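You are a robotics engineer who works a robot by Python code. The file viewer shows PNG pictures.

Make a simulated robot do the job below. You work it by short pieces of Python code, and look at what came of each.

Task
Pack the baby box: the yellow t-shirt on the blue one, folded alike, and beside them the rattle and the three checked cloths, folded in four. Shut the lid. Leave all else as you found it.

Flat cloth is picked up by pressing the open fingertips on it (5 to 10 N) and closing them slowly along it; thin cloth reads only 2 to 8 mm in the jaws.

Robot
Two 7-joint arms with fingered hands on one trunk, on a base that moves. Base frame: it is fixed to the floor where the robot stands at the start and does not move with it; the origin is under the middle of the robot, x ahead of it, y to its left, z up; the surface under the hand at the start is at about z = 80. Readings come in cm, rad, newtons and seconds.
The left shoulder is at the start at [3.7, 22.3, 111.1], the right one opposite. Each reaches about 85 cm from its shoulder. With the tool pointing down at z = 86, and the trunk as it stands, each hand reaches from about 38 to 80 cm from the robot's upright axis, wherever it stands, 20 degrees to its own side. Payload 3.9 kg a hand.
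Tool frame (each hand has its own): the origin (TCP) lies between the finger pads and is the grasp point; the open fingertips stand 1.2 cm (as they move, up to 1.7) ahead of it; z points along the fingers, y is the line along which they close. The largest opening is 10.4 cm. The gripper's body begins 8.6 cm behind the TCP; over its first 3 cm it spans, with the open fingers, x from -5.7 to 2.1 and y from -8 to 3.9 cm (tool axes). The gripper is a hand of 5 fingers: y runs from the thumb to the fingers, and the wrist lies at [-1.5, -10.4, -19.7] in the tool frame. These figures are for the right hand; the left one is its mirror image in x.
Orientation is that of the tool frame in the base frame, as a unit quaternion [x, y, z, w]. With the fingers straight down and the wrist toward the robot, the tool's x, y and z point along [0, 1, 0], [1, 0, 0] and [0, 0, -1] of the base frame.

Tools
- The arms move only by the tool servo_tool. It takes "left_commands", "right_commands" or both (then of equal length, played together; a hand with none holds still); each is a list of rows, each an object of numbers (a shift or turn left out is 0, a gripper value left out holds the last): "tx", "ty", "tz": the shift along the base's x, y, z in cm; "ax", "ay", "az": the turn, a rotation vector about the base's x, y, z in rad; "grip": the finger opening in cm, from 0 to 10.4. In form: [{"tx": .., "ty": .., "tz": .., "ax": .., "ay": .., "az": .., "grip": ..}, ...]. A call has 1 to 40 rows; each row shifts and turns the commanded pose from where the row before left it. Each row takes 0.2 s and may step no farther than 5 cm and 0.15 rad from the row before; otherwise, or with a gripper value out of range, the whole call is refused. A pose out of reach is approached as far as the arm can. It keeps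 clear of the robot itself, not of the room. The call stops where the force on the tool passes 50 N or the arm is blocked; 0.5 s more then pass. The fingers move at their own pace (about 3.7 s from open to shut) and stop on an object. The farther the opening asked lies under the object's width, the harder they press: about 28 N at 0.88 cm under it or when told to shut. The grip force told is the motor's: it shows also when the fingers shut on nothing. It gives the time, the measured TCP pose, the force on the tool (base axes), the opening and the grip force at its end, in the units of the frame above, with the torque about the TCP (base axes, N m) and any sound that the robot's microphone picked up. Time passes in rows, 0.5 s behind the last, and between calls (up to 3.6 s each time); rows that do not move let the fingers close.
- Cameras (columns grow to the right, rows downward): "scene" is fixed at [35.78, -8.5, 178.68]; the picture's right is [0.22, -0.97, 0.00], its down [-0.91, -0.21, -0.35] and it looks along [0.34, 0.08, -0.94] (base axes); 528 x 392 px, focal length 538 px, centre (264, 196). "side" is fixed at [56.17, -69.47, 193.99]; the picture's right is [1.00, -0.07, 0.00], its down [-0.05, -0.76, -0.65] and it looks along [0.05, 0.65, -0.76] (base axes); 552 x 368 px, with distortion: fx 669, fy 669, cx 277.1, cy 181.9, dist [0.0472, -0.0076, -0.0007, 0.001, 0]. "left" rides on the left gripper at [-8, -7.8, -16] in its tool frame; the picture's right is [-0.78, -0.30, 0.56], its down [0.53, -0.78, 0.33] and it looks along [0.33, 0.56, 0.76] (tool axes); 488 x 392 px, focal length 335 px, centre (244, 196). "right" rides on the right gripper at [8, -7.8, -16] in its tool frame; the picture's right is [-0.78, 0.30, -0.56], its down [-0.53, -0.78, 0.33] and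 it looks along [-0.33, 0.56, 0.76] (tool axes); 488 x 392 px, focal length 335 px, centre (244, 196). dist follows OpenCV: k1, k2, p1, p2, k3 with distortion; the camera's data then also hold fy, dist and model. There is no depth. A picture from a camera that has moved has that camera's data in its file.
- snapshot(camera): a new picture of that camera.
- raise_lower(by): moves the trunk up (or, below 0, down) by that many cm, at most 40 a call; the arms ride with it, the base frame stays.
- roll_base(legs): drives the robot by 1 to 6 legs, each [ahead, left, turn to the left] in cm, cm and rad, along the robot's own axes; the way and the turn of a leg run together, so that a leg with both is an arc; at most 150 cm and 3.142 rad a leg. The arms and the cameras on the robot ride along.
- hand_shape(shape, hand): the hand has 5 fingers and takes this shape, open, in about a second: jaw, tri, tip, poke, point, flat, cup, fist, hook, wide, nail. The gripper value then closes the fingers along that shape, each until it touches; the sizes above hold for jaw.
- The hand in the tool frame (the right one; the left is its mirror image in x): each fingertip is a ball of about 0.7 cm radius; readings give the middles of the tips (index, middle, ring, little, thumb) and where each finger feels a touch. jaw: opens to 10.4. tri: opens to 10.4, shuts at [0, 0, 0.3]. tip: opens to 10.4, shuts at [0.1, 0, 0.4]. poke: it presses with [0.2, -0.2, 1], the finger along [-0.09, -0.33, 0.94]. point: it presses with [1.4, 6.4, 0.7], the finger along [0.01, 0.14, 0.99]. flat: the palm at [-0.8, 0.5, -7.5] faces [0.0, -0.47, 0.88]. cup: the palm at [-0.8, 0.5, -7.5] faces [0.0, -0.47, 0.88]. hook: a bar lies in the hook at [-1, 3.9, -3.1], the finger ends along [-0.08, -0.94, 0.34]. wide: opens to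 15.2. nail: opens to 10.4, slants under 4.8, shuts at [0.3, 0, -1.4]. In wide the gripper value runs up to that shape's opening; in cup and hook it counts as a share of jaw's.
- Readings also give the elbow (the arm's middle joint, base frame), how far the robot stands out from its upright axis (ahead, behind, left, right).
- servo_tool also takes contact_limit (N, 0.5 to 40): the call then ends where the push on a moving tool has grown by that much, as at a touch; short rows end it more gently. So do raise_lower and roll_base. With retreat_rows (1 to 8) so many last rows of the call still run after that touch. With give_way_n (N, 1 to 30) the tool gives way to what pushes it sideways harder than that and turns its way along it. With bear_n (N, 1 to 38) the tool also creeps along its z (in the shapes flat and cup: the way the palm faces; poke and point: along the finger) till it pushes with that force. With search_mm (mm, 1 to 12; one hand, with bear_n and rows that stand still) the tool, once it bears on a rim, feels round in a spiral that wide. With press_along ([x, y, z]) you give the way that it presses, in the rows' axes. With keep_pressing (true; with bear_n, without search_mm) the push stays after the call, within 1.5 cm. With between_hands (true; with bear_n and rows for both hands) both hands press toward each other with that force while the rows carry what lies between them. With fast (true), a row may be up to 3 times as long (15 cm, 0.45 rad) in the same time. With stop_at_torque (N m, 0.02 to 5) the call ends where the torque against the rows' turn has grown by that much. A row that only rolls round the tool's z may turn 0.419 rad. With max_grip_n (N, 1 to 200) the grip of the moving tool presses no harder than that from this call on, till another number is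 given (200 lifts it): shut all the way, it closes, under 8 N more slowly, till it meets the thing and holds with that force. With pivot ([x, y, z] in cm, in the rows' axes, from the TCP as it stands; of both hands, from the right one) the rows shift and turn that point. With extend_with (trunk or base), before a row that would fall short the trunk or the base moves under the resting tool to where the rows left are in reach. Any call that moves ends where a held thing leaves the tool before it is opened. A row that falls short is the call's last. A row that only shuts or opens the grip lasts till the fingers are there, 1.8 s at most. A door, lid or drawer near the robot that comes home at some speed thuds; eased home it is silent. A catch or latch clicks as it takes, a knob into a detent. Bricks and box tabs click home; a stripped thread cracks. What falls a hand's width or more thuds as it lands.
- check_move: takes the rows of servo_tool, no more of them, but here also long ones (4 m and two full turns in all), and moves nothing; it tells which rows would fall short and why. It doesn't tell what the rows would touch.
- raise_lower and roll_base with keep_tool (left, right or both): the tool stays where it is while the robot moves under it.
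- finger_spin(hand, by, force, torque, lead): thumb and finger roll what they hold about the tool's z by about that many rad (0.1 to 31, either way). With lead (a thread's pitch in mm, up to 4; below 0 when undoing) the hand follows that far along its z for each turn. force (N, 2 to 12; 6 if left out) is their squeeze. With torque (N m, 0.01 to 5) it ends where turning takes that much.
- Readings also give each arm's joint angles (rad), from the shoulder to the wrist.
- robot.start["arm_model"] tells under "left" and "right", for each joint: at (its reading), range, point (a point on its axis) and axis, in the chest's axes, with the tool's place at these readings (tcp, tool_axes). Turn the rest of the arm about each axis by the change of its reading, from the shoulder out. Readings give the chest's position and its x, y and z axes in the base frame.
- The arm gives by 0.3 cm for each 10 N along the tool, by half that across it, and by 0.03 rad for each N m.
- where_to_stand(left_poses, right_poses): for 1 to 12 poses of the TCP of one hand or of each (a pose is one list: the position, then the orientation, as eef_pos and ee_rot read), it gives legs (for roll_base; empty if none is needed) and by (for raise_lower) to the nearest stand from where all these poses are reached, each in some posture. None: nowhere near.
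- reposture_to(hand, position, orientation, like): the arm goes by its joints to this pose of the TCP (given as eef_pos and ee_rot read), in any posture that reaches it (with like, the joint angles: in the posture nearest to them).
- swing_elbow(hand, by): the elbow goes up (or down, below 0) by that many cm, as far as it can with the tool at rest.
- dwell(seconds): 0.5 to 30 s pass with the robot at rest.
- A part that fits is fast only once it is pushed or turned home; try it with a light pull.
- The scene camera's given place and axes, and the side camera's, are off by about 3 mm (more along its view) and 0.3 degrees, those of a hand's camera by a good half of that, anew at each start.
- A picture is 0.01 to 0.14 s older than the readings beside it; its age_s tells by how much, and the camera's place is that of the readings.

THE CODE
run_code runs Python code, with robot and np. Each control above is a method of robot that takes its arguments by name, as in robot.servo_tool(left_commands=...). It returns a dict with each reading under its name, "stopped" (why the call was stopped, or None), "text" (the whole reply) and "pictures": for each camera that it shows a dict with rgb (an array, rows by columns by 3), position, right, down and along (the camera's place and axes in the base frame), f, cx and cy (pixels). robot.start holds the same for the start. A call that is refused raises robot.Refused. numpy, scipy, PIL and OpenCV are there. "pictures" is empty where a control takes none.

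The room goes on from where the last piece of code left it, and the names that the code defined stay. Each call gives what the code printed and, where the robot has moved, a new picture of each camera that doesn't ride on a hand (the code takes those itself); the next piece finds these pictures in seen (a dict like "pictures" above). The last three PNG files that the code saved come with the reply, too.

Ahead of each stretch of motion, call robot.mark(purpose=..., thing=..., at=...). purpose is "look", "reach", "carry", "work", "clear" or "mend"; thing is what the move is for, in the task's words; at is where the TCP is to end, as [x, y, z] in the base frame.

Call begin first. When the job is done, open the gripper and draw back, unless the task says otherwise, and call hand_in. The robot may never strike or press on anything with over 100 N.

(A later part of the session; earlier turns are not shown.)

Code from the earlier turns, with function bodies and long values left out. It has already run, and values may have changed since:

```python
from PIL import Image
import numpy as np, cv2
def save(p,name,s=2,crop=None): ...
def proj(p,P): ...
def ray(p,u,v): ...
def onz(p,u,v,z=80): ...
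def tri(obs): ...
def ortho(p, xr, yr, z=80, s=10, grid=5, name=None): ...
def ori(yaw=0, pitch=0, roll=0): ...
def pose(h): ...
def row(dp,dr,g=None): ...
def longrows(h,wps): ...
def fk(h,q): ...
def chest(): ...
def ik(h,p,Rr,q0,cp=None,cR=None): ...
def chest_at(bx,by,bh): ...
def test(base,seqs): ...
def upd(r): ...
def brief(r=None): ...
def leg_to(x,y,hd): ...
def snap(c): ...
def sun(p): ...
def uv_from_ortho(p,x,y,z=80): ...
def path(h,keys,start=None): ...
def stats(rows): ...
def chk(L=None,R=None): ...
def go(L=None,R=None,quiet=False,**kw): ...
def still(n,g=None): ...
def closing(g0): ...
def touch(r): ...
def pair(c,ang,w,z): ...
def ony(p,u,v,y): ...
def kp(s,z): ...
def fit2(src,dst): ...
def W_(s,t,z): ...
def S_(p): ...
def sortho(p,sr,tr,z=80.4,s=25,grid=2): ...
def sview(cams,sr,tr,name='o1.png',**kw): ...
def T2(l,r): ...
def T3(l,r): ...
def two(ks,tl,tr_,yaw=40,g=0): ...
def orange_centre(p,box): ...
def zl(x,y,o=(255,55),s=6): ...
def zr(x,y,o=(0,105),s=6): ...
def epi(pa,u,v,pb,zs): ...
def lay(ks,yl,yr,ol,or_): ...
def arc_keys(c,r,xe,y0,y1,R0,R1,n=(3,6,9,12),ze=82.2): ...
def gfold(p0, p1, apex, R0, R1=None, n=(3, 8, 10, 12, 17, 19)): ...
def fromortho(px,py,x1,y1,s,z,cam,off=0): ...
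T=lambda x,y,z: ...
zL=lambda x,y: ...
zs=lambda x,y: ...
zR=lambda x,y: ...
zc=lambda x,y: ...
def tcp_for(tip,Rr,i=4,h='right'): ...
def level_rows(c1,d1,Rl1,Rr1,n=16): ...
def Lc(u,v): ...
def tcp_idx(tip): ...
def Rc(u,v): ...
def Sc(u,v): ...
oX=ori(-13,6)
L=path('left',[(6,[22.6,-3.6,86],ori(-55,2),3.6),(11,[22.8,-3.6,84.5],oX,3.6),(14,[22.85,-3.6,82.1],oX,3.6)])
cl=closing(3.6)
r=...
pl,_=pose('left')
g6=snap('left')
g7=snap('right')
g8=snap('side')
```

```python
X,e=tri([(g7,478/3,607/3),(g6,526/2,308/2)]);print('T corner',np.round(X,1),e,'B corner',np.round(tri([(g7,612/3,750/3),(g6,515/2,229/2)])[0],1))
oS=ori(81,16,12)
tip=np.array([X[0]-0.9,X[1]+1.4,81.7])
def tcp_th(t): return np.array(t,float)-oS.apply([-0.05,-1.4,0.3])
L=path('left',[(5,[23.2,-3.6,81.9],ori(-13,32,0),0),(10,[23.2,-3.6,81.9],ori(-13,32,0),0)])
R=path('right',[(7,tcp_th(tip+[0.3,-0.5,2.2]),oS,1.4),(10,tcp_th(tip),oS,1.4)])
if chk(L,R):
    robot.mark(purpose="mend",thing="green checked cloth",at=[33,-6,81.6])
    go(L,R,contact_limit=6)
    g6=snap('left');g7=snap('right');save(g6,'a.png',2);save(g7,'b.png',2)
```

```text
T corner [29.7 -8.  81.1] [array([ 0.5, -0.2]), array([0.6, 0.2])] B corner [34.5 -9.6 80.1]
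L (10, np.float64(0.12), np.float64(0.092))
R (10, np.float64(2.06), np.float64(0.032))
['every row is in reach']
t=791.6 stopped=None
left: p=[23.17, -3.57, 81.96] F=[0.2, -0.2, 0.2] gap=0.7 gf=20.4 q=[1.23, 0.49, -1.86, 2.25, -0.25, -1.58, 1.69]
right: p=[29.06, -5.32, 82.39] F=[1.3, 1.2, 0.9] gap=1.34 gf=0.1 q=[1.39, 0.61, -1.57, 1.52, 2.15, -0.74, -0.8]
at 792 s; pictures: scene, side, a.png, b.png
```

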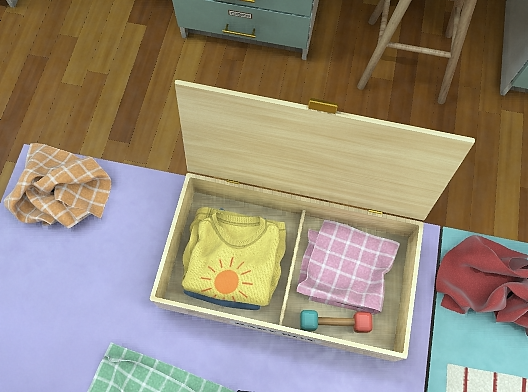

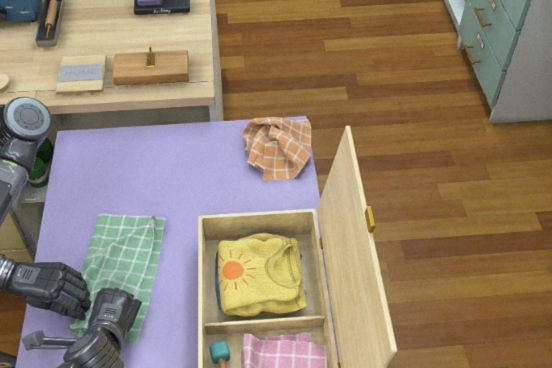

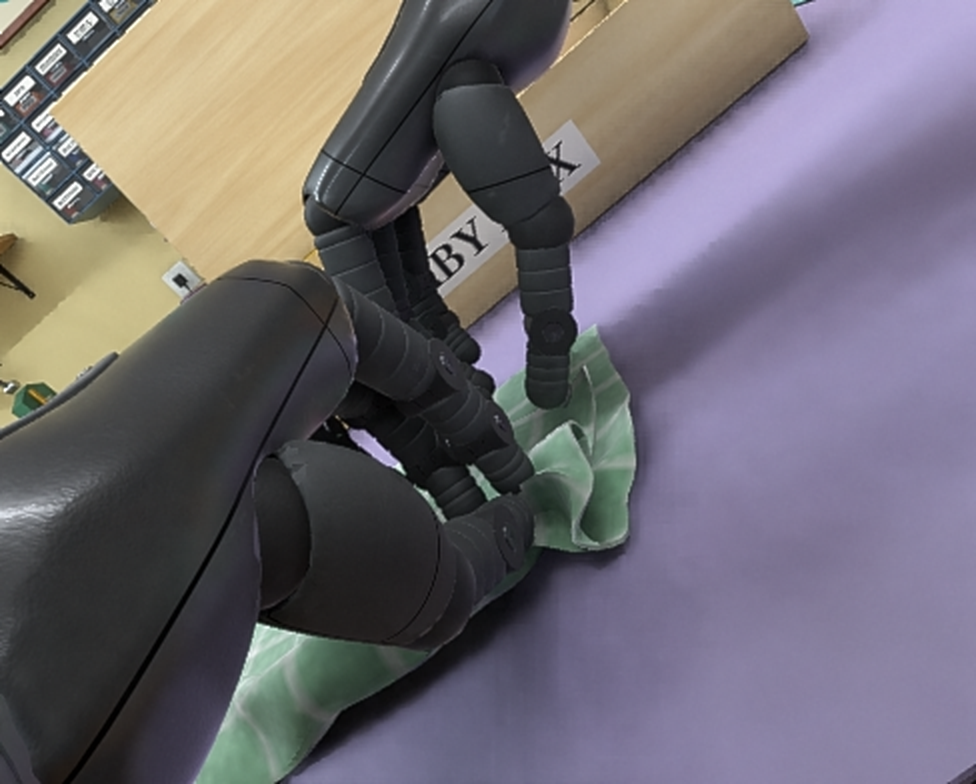

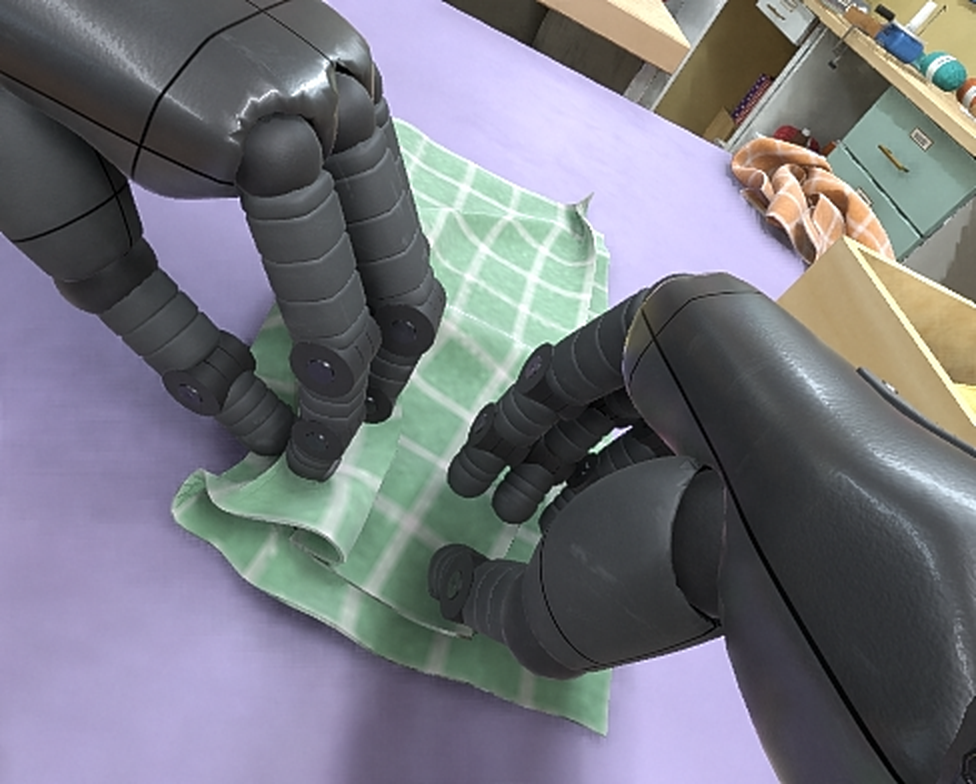

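```python
oS2=ori(81,7,5)
go(None,path('right',[(3,[29.0,-6.6,82.6],oS2,2.6),(5,[28.9,-6.8,82.0],oS2,2.6)]),quiet=True)
go(None,still(3),bear_n=6,press_along=[0,0,-1],quiet=True)
r=go(None,closing(2.6),bear_n=6,press_along=[0,0,-1],max_grip_n=16)
pr,_=pose('right')
R=path('right',[(3,[pr[0]+1.0,pr[1]-0.1,82.6],oS2,0),(6,[pr[0]+2.6,pr[1]-0.4,82.6],oS2,0)])
go(None,R)
g6=snap('left');g7=snap('right');save(g6,'a.png',2);save(g7,'b.png',2)
```

```text
t=796.8 stopped=None
left: p=[23.15, -3.56, 81.97] F=[0.4, -0.3, 0.1] gap=0.7 gf=19.7 q=[1.23, 0.49, -1.86, 2.26, -0.24, -1.59, 1.69]
right: p=[28.98, -6.65, 81.12] F=[1.4, 2.2, 5.3] gap=0.53 gf=16.0 q=[1.51, 0.6, -1.71, 1.59, 1.97, -0.71, -0.67]
t=798.1 stopped=stopped in row 3 (right hand): the held thing left the tool; the commanded pose is now the measured one
left: p=[23.16, -3.58, 81.98] F=[0.4, -0.3, 0.0] gap=0.7 gf=20.1 q=[1.23, 0.49, -1.86, 2.26, -0.25, -1.59, 1.69]
right: p=[29.79, -6.88, 82.28] F=[0.9, 1.4, 0.3] gap=0.0 gf=3.6 q=[1.53, 0.6, -1.7, 1.57, 1.98, -0.74, -0.65]
at 799 s; pictures: scene, side, a.png, b.png
```

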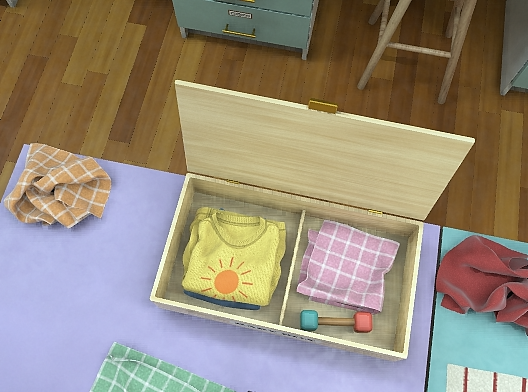

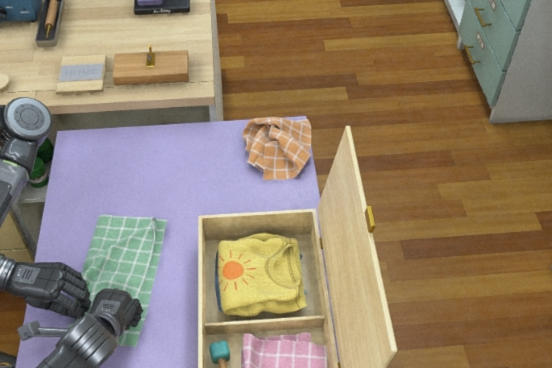

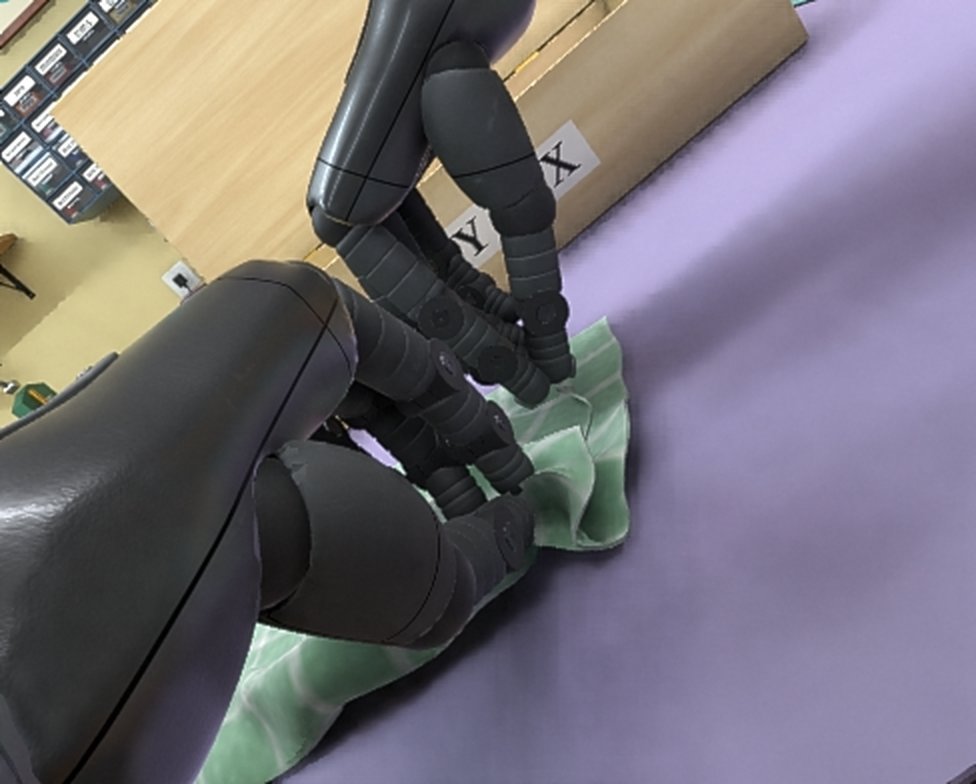

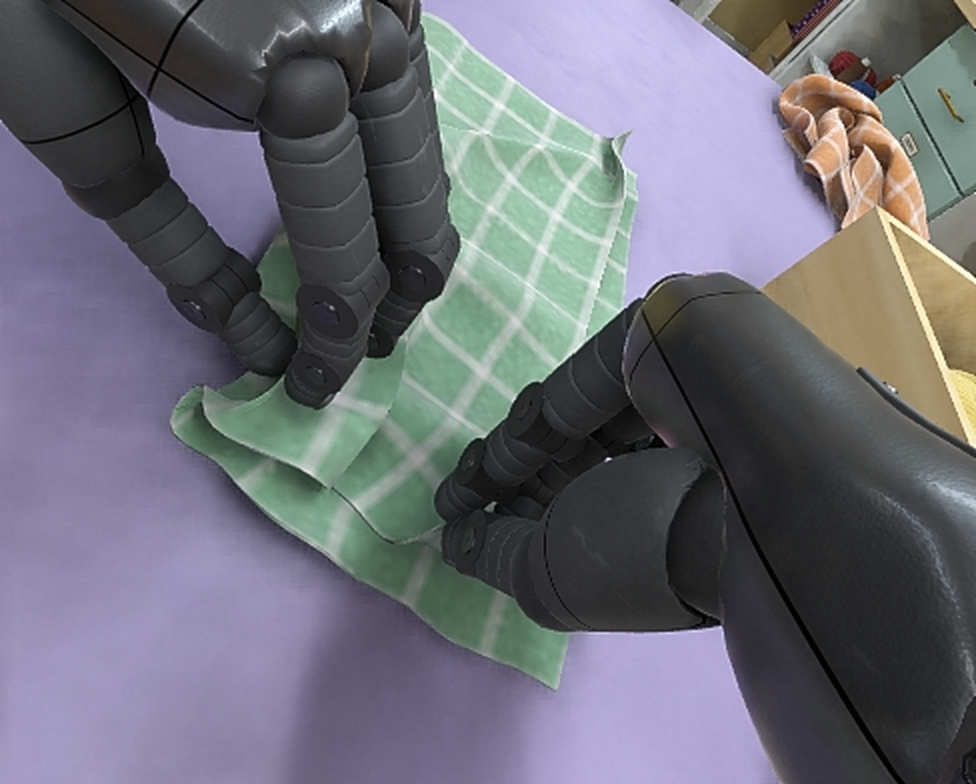

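```python
pr,_=pose('right')
go(None,still(1,0)+path('right',[(5,[pr[0]+2.0,pr[1]-0.5,82.3],oS2,0)]),max_grip_n=16)
g6=snap('left');g7=snap('right');save(g6,'a.png',2);save(g7,'b.png',2)
```

```text
t=802.4 stopped=None
left: p=[23.17, -3.58, 81.96] F=[0.5, -0.1, 0.0] gap=0.7 gf=19.9 q=[1.23, 0.49, -1.86, 2.26, -0.25, -1.59, 1.69]
right: p=[31.78, -7.42, 82.29] F=[0.7, 1.6, 0.6] gap=0.0 gf=3.0 q=[1.5, 0.57, -1.65, 1.47, 2.03, -0.8, -0.75]
at 803 s; pictures: scene, side, a.png, b.png
```

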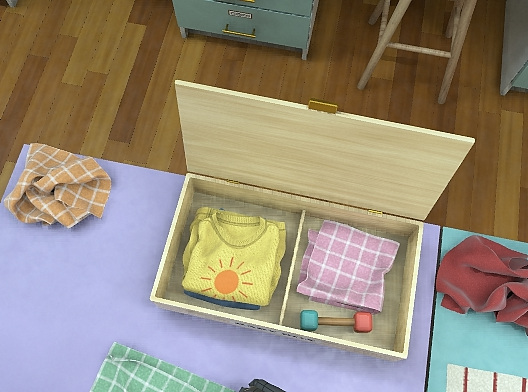

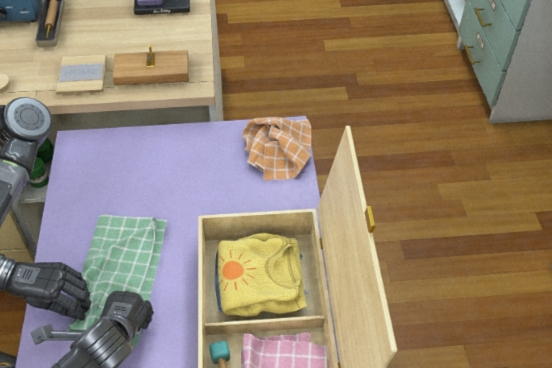

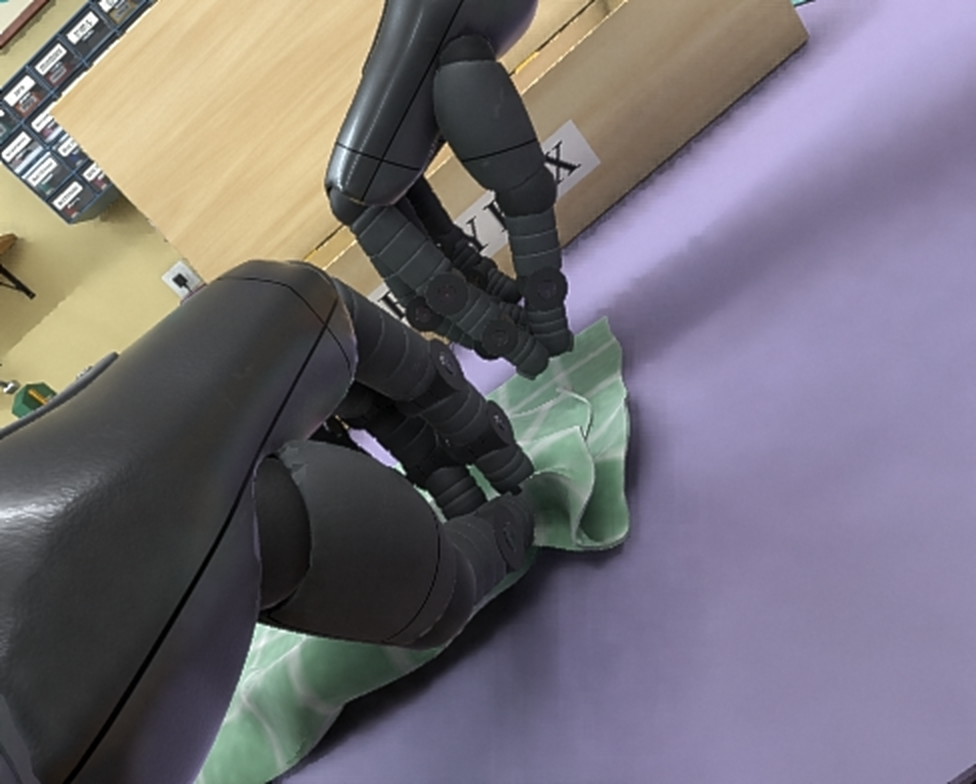

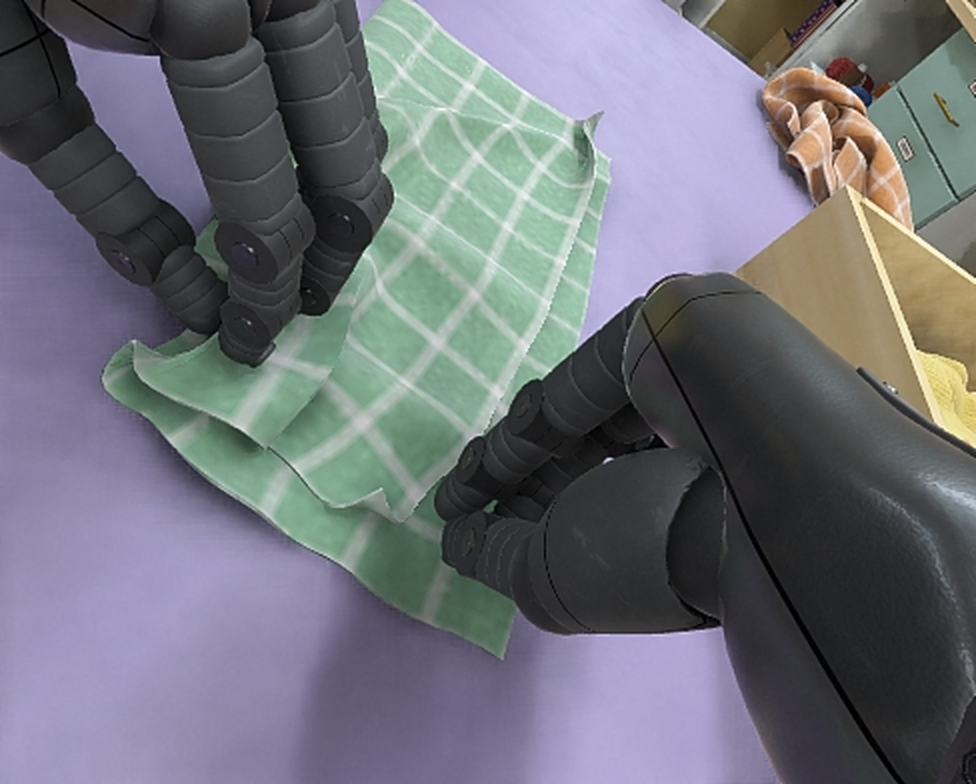

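```python
L=path('left',[(5,[23.3,-3.6,82.8],ori(-13,28,0),3.0),(8,[22.5,-2.5,86],ori(-13,24,0),3.0),(14,[21,7,89],ori(-15,12,0),3.0)])
R=path('right',[(4,[31.6,-7.3,84.5],oS2,3.4),(8,[31,-7,84.6],oS2,3.4),(14,[28.6,-6.5,84.6],ori(81,6,0),3.4)])
if chk(L,R):
    robot.mark(purpose="mend",thing="green checked cloth",at=[28.2,-6.3,81.4])
    go(L,R)
    g6=snap('left');g7=snap('right');save(g6,'a.png',2);save(g7,'b.png',2)
    a=ortho(g6,(16,38),(-14,4),80.6,36,2);b=ortho(g7,(16,38),(-14,4),80.6,36,2)
    Image.fromarray(np.hstack([a,b])).save('c.png')
```

```text
L (14, np.float64(2.31), np.float64(0.035))
R (14, np.float64(0.8), np.float64(0.015))
['every row is in reach']
t=808.6 stopped=None
left: p=[20.98, 7.0, 89.0] F=[0.3, -0.4, 0.1] gap=3.1 gf=0.1 q=[1.46, 0.91, -1.57, 2.5, 0.53, -1.38, 1.4]
right: p=[28.62, -6.4, 84.59] F=[0.9, 0.9, 0.9] gap=3.52 gf=0.1 q=[1.62, 0.63, -1.75, 1.71, 1.83, -0.67, -0.49]
at 809 s; pictures: scene, side, a.png, b.png, c.png
```

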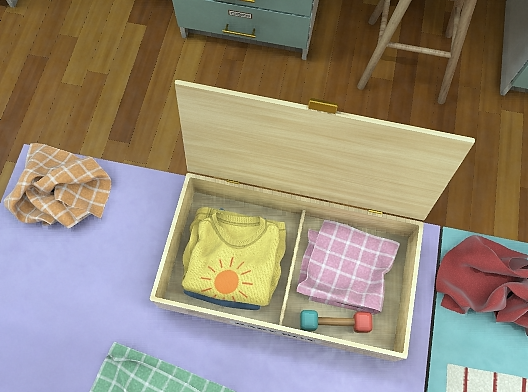

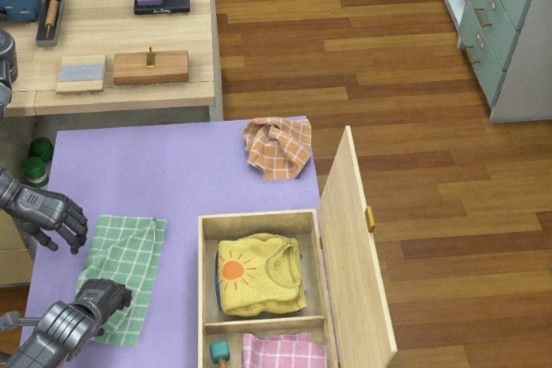

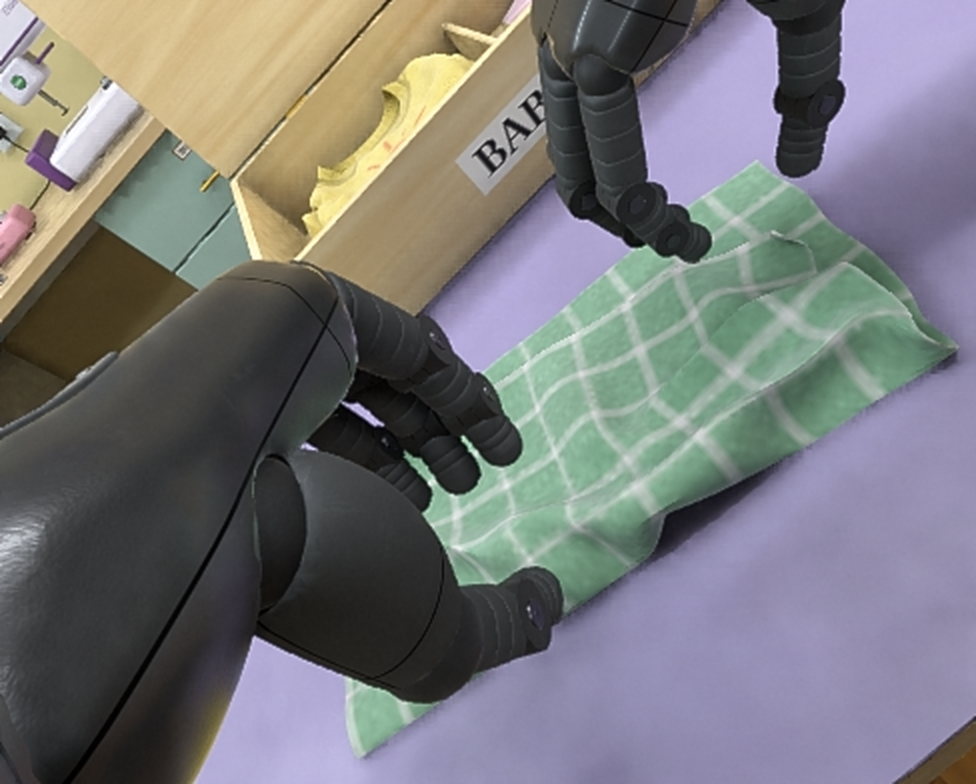

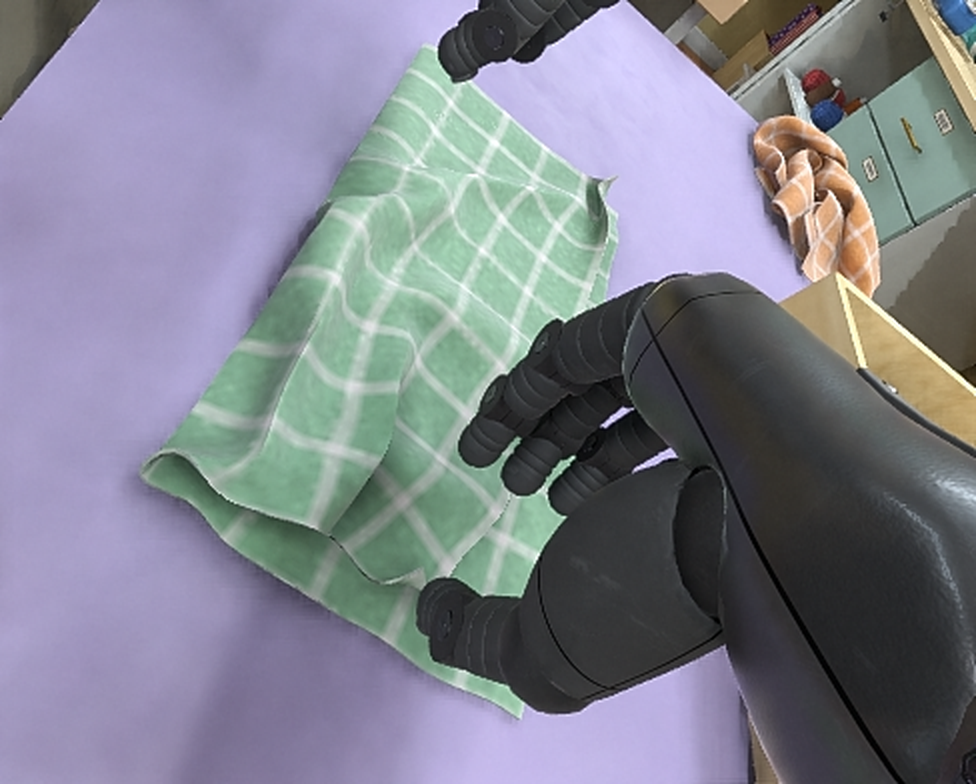

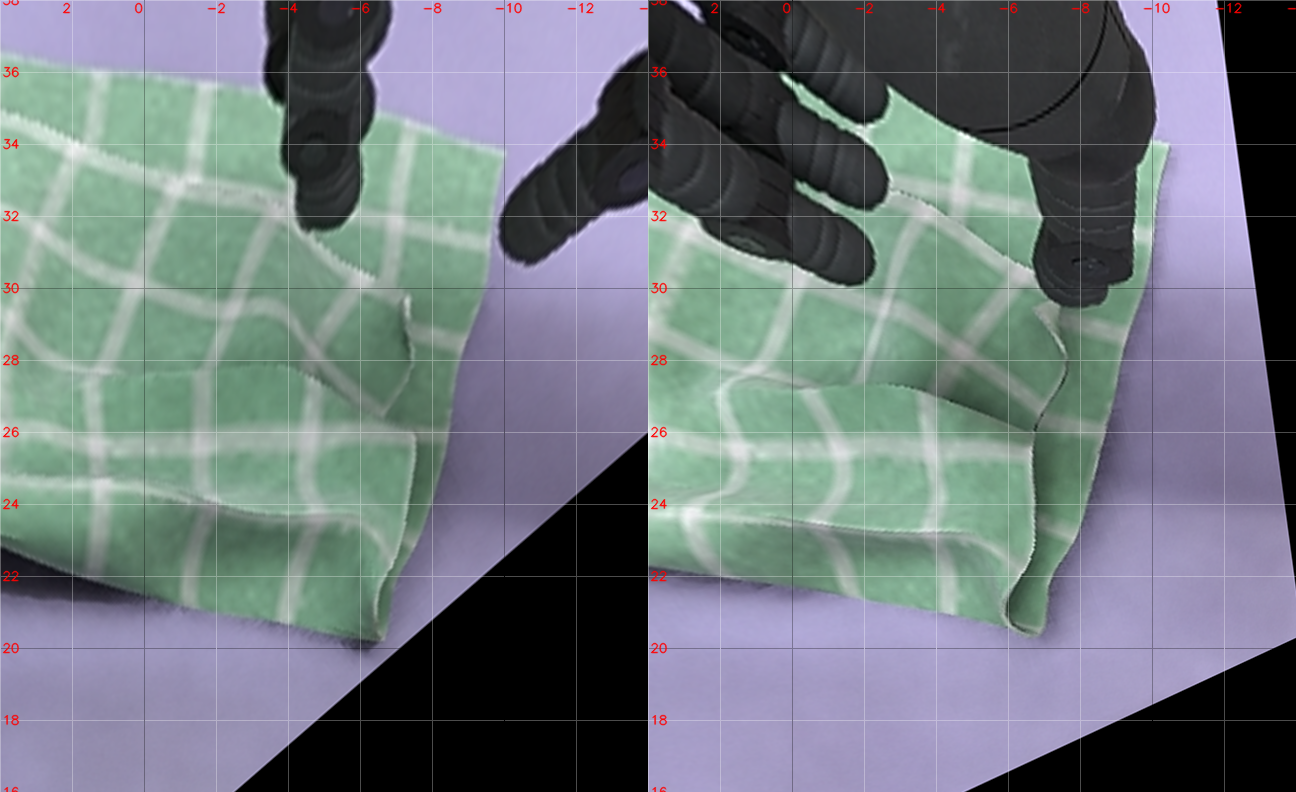

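```python
ps=snap('side'); pr=snap('right'); pl=snap('left')
save(ps,'side',2); save(pr,'right',2); save(pl,'left',2)
brief()
import inspect
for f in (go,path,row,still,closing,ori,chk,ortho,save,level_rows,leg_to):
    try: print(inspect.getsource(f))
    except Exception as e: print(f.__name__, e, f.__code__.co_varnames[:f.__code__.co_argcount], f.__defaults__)
```

```text
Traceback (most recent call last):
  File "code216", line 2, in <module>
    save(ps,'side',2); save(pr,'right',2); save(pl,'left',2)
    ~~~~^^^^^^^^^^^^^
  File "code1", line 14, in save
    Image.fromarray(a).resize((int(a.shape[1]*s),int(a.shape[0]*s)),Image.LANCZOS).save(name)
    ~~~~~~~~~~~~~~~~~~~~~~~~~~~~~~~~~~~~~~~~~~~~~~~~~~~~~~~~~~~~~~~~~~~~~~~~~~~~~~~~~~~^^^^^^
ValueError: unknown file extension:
at 809 s; pictures: none, as the robot has not moved
```

```python
save(ps,'side.png',2); save(pr,'right.png',2); save(pl,'left.png',2)
brief()
import inspect
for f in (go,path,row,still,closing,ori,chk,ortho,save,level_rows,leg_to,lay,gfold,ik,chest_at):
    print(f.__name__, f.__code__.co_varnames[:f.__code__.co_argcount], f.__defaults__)
```

```text
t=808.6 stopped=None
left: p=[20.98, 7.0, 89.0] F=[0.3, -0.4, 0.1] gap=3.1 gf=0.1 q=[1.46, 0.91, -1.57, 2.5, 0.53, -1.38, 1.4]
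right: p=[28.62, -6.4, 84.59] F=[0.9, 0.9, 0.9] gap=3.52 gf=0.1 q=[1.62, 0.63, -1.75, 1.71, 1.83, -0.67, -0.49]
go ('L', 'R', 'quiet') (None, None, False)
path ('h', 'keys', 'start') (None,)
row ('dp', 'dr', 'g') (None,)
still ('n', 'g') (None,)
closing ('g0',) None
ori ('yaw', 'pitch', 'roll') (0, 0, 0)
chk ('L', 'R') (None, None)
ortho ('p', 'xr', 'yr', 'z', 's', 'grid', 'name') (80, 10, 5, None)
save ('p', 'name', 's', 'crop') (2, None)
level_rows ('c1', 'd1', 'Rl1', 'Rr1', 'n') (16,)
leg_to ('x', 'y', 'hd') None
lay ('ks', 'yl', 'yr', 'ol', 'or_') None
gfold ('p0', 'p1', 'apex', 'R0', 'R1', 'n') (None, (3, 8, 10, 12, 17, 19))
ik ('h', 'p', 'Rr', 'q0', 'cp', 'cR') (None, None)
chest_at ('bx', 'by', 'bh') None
at 809 s; pictures: side.png, right.png, left.png
```

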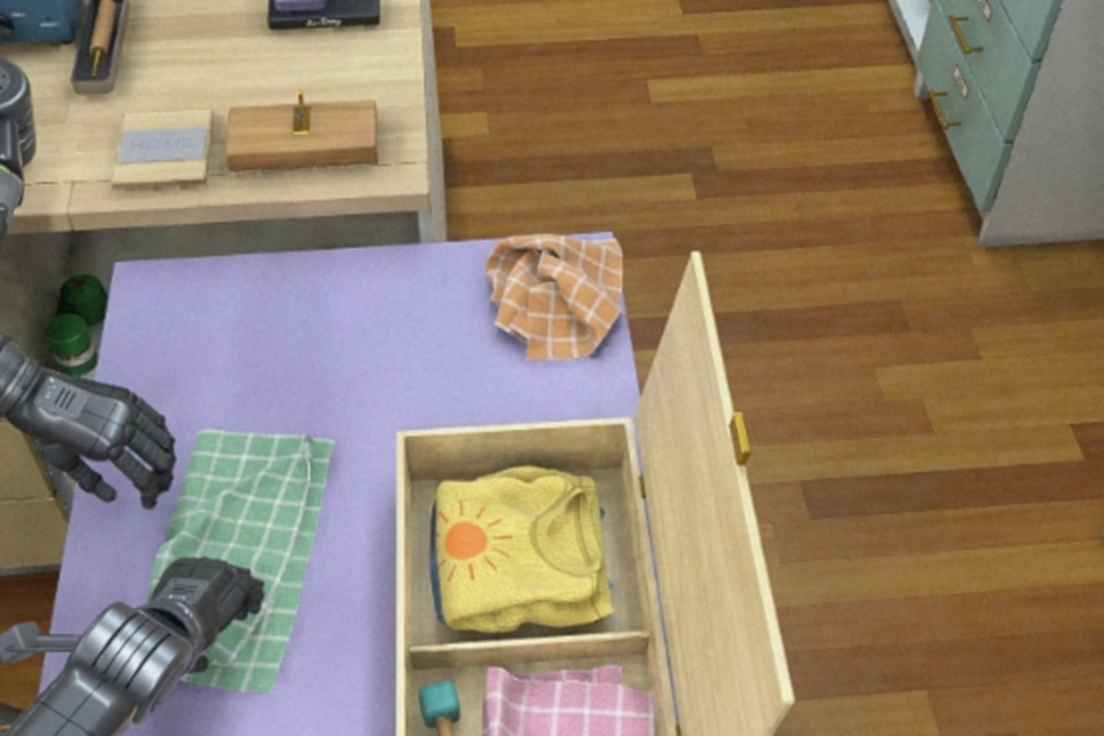

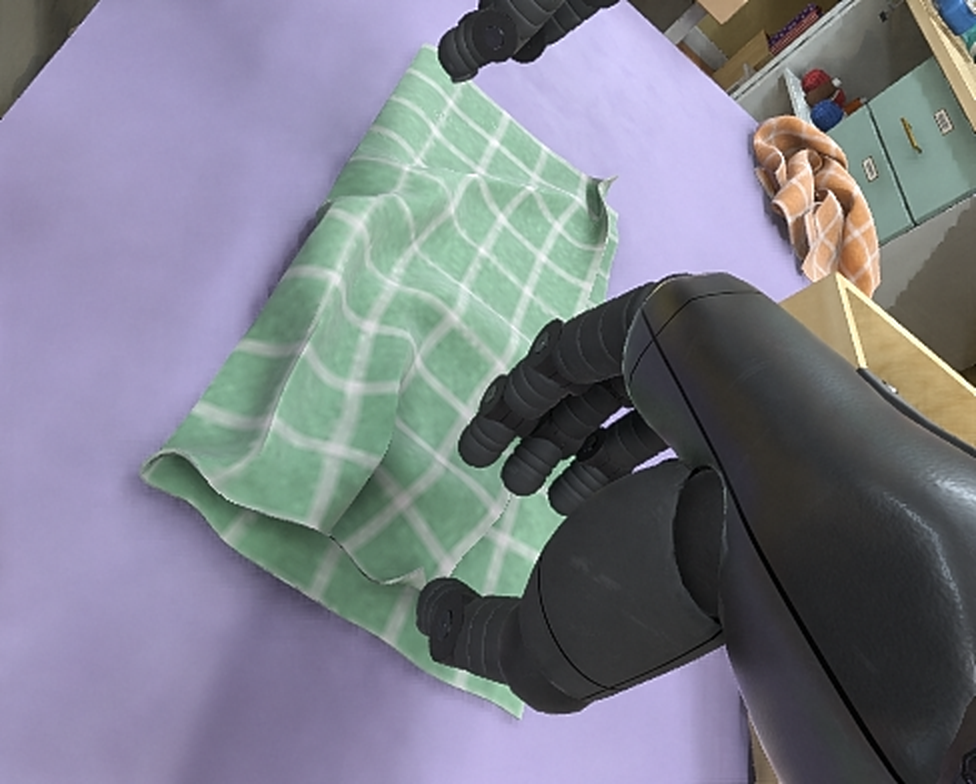

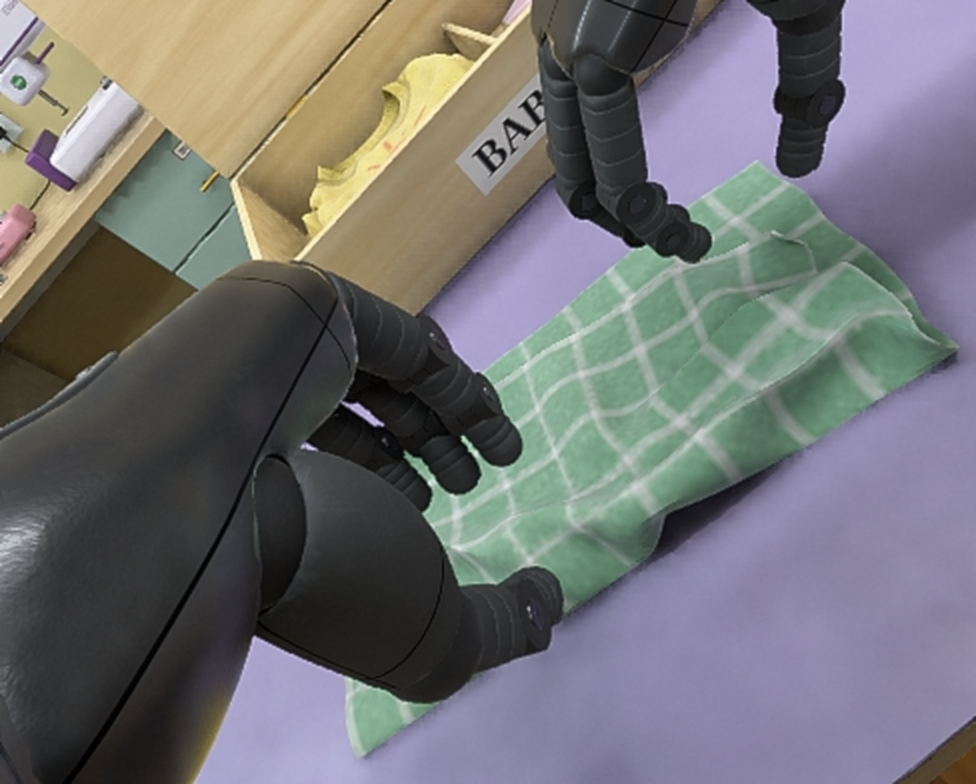

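```python
o=ortho(pr,(15,42),(-14,12),80.5,30,2,'o1.png')
o=ortho(pl,(15,42),(-14,12),80.5,30,2,'o2.png')
o=ortho(ps,(10,46),(-14,26),80.5,22,2,'o3.png')
```

```text
at 809 s; pictures: o1.png, o2.png, o3.png
```

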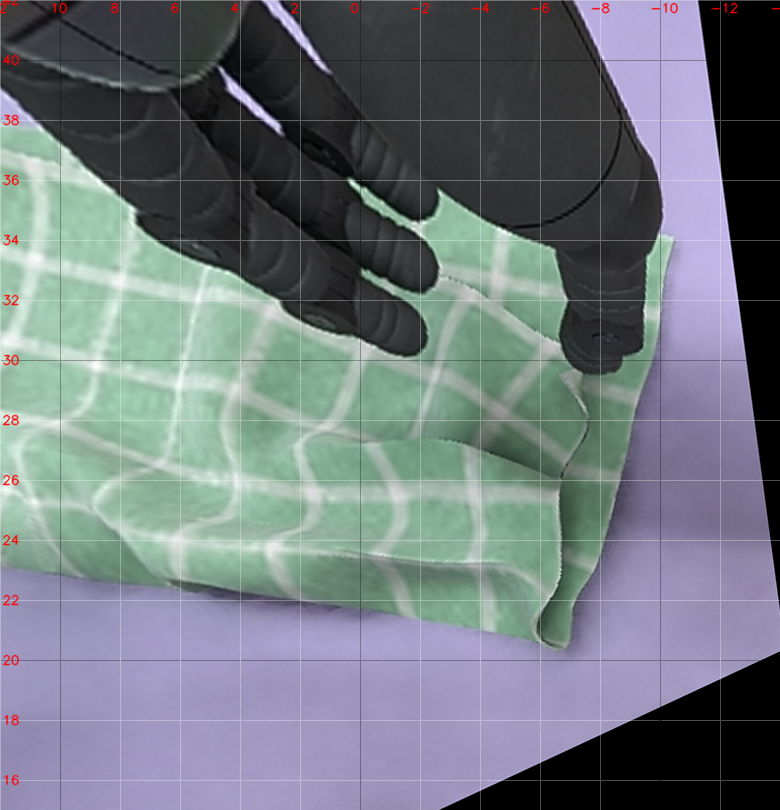

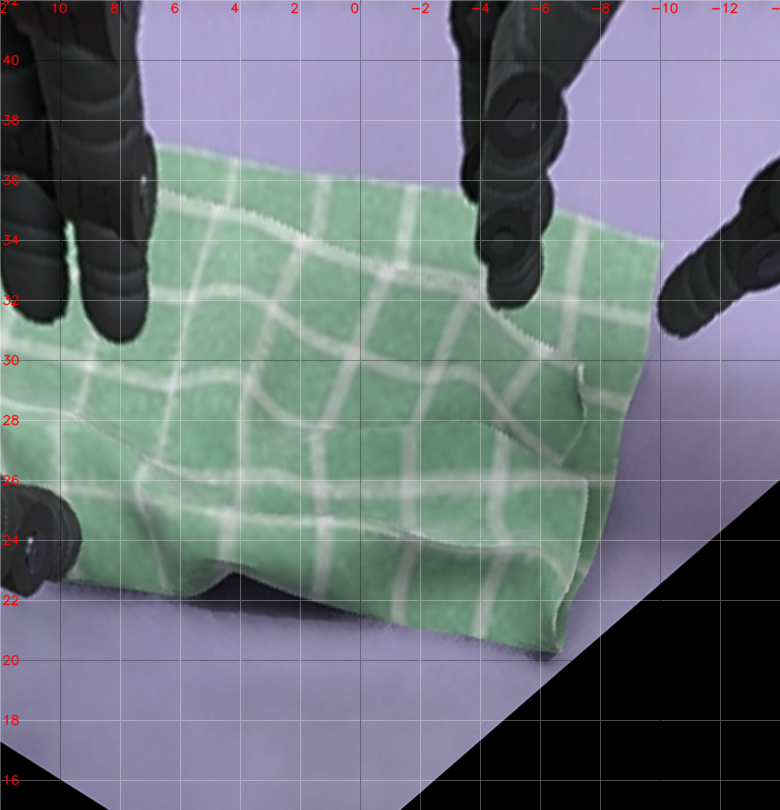

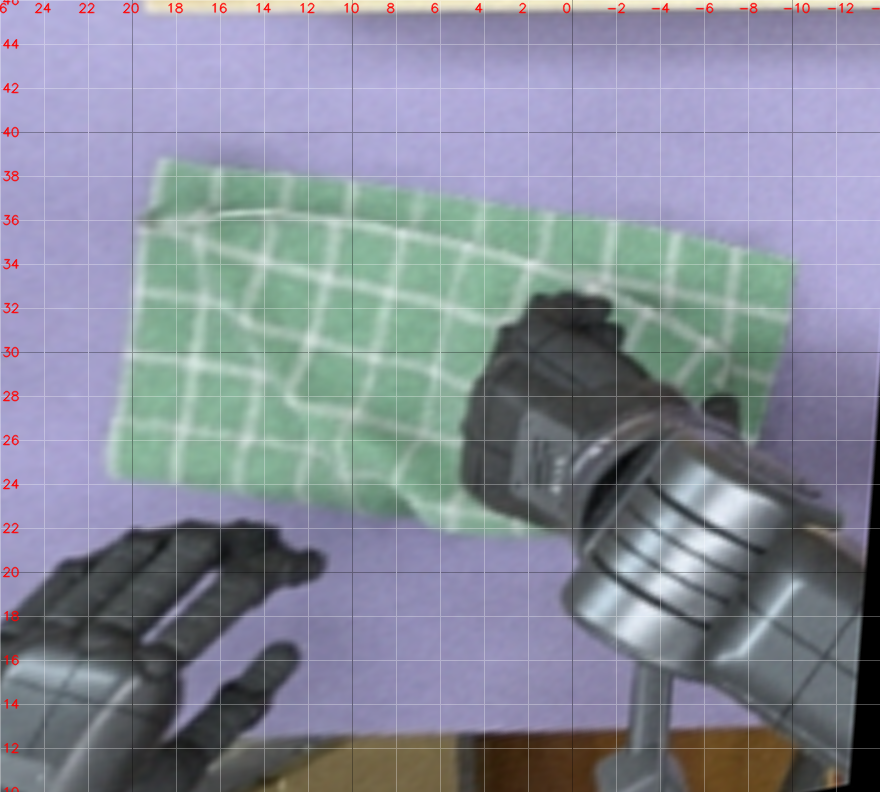

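```python
robot.mark(purpose='mend',thing='green checked cloth, top corner of the first fold',at=[28.5,-6.2,81.2])
R=path('right',[(3,[28.5,-6.15,81.7],ori(81,6,0),3.5)])
go(None,R,quiet=True)
go(None,still(4),bear_n=6,press_along=[0,0,-1])
go(None,closing(3.5),bear_n=6,press_along=[0,0,-1],max_grip_n=18)
p,_=pose('right')
R=path('right',[(3,[p[0]+0.8,p[1]-0.3,82.4],ori(81,6,0),0)])
go(None,R)
pr=snap('right'); pl=snap('left')
save(pr,'right.png',2); save(pl,'left.png',2)
```

```text
t=811.7 stopped=None
left: p=[20.96, 7.03, 89.04] F=[0.1, -0.3, 0.2] gap=3.1 gf=0.0 q=[1.46, 0.91, -1.57, 2.49, 0.53, -1.38, 1.4]
right: p=[28.53, -6.26, 81.56] F=[0.0, 0.0, 8.5] gap=3.45 gf=0.0 q=[1.56, 0.61, -1.75, 1.67, 1.81, -0.65, -0.53]
t=815.8 stopped=None
left: p=[20.96, 7.06, 89.04] F=[0.2, -0.4, 0.0] gap=3.1 gf=0.0 q=[1.46, 0.91, -1.57, 2.49, 0.53, -1.38, 1.4]
right: p=[28.5, -6.19, 81.16] F=[0.4, 1.9, 6.7] gap=0.48 gf=17.9 q=[1.54, 0.61, -1.75, 1.67, 1.81, -0.64, -0.55]
t=816.9 stopped=None
left: p=[20.99, 7.04, 89.06] F=[0.1, -0.4, 0.2] gap=3.1 gf=0.1 q=[1.46, 0.91, -1.57, 2.5, 0.53, -1.38, 1.4]
right: p=[29.27, -6.55, 82.08] F=[1.0, 1.2, 0.5] gap=0.18 gf=18.1 q=[1.55, 0.61, -1.72, 1.65, 1.84, -0.67, -0.57]
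at 817 s; pictures: scene, side, right.png, left.png
```

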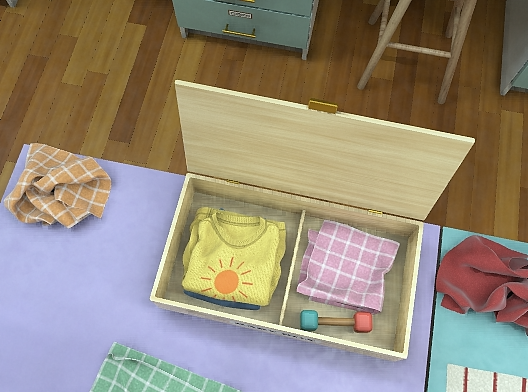

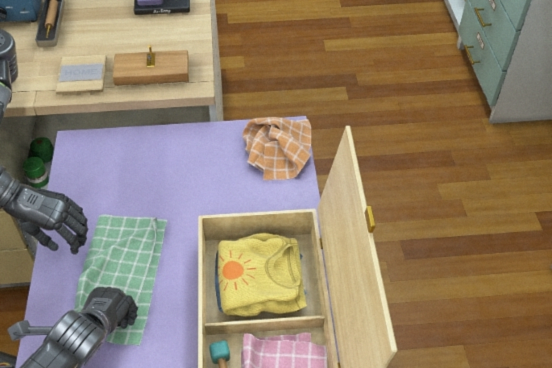

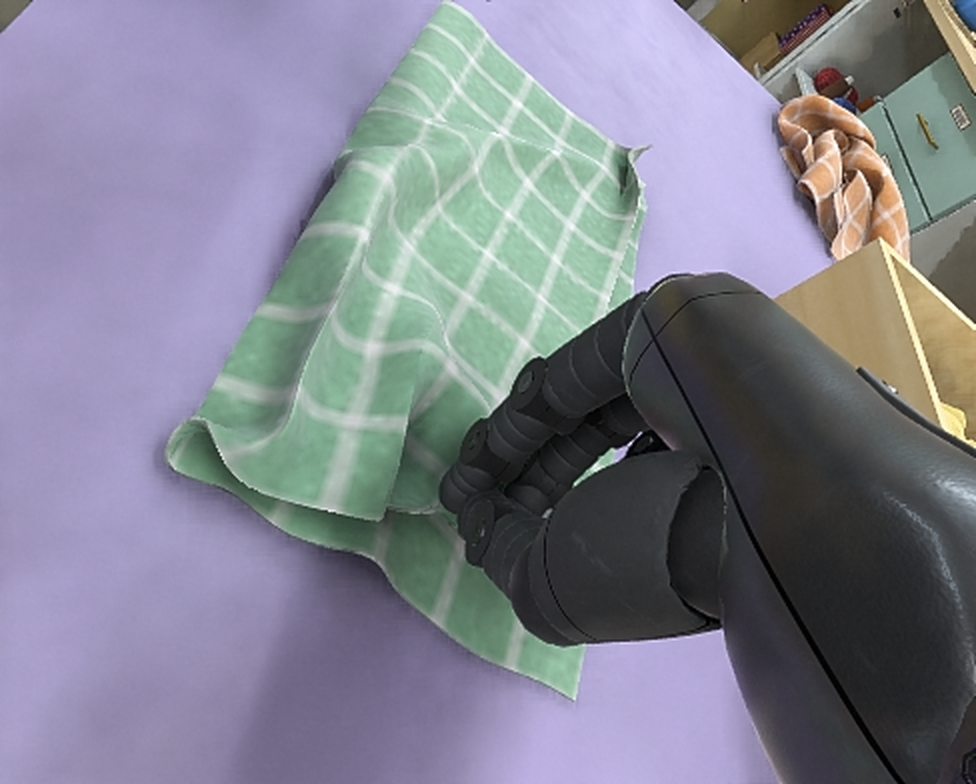

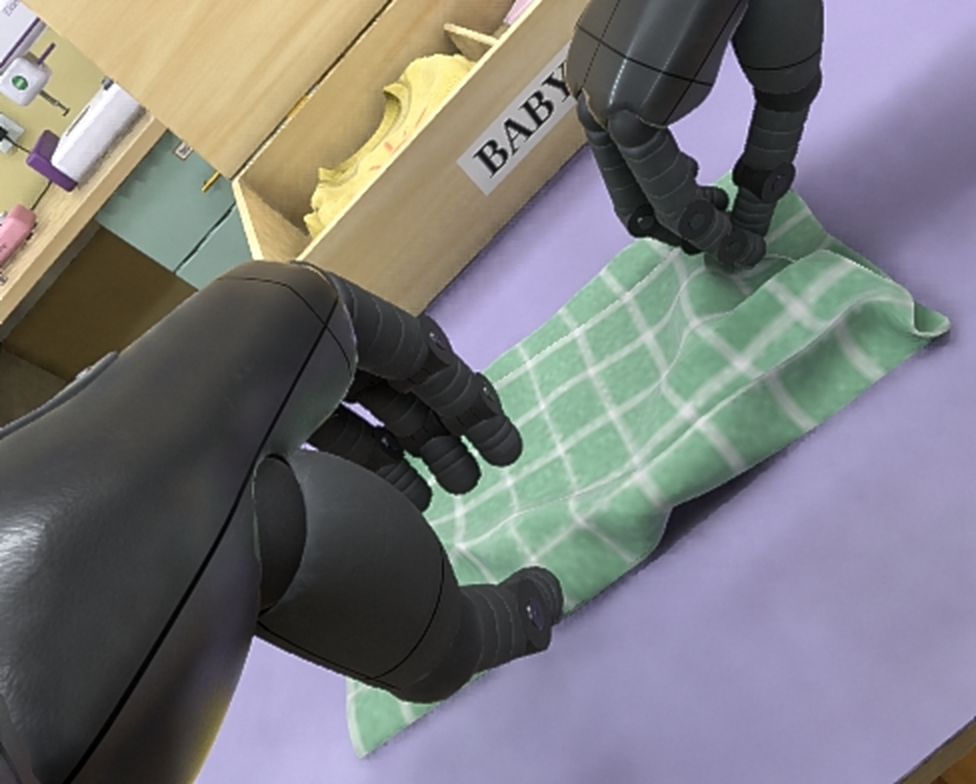

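```python
robot.mark(purpose='mend',thing='green checked cloth, top corner of the first fold',at=[32.6,-8.7,82.2])
R=path('right',[(3,[31,-7.6,82.6],ori(80,6,0),0),(6,[32.6,-8.7,82.3],ori(79,6,0),0)])
go(None,R)
pr=snap('right'); pl=snap('left')
save(pr,'right.png',2); save(pl,'left.png',2)
o=ortho(pr,(15,42),(-14,12),80.5,30,2,'o1.png')
```

```text
t=818.4 stopped=None
left: p=[20.99, 7.03, 89.04] F=[0.3, -0.5, 0.2] gap=3.1 gf=0.0 q=[1.46, 0.91, -1.57, 2.5, 0.53, -1.38, 1.4]
right: p=[32.63, -8.74, 82.32] F=[0.9, 1.2, 0.6] gap=0.07 gf=18.2 q=[1.52, 0.61, -1.66, 1.53, 1.91, -0.74, -0.67]
at 819 s; pictures: scene, side, right.png, left.png, o1.png
```

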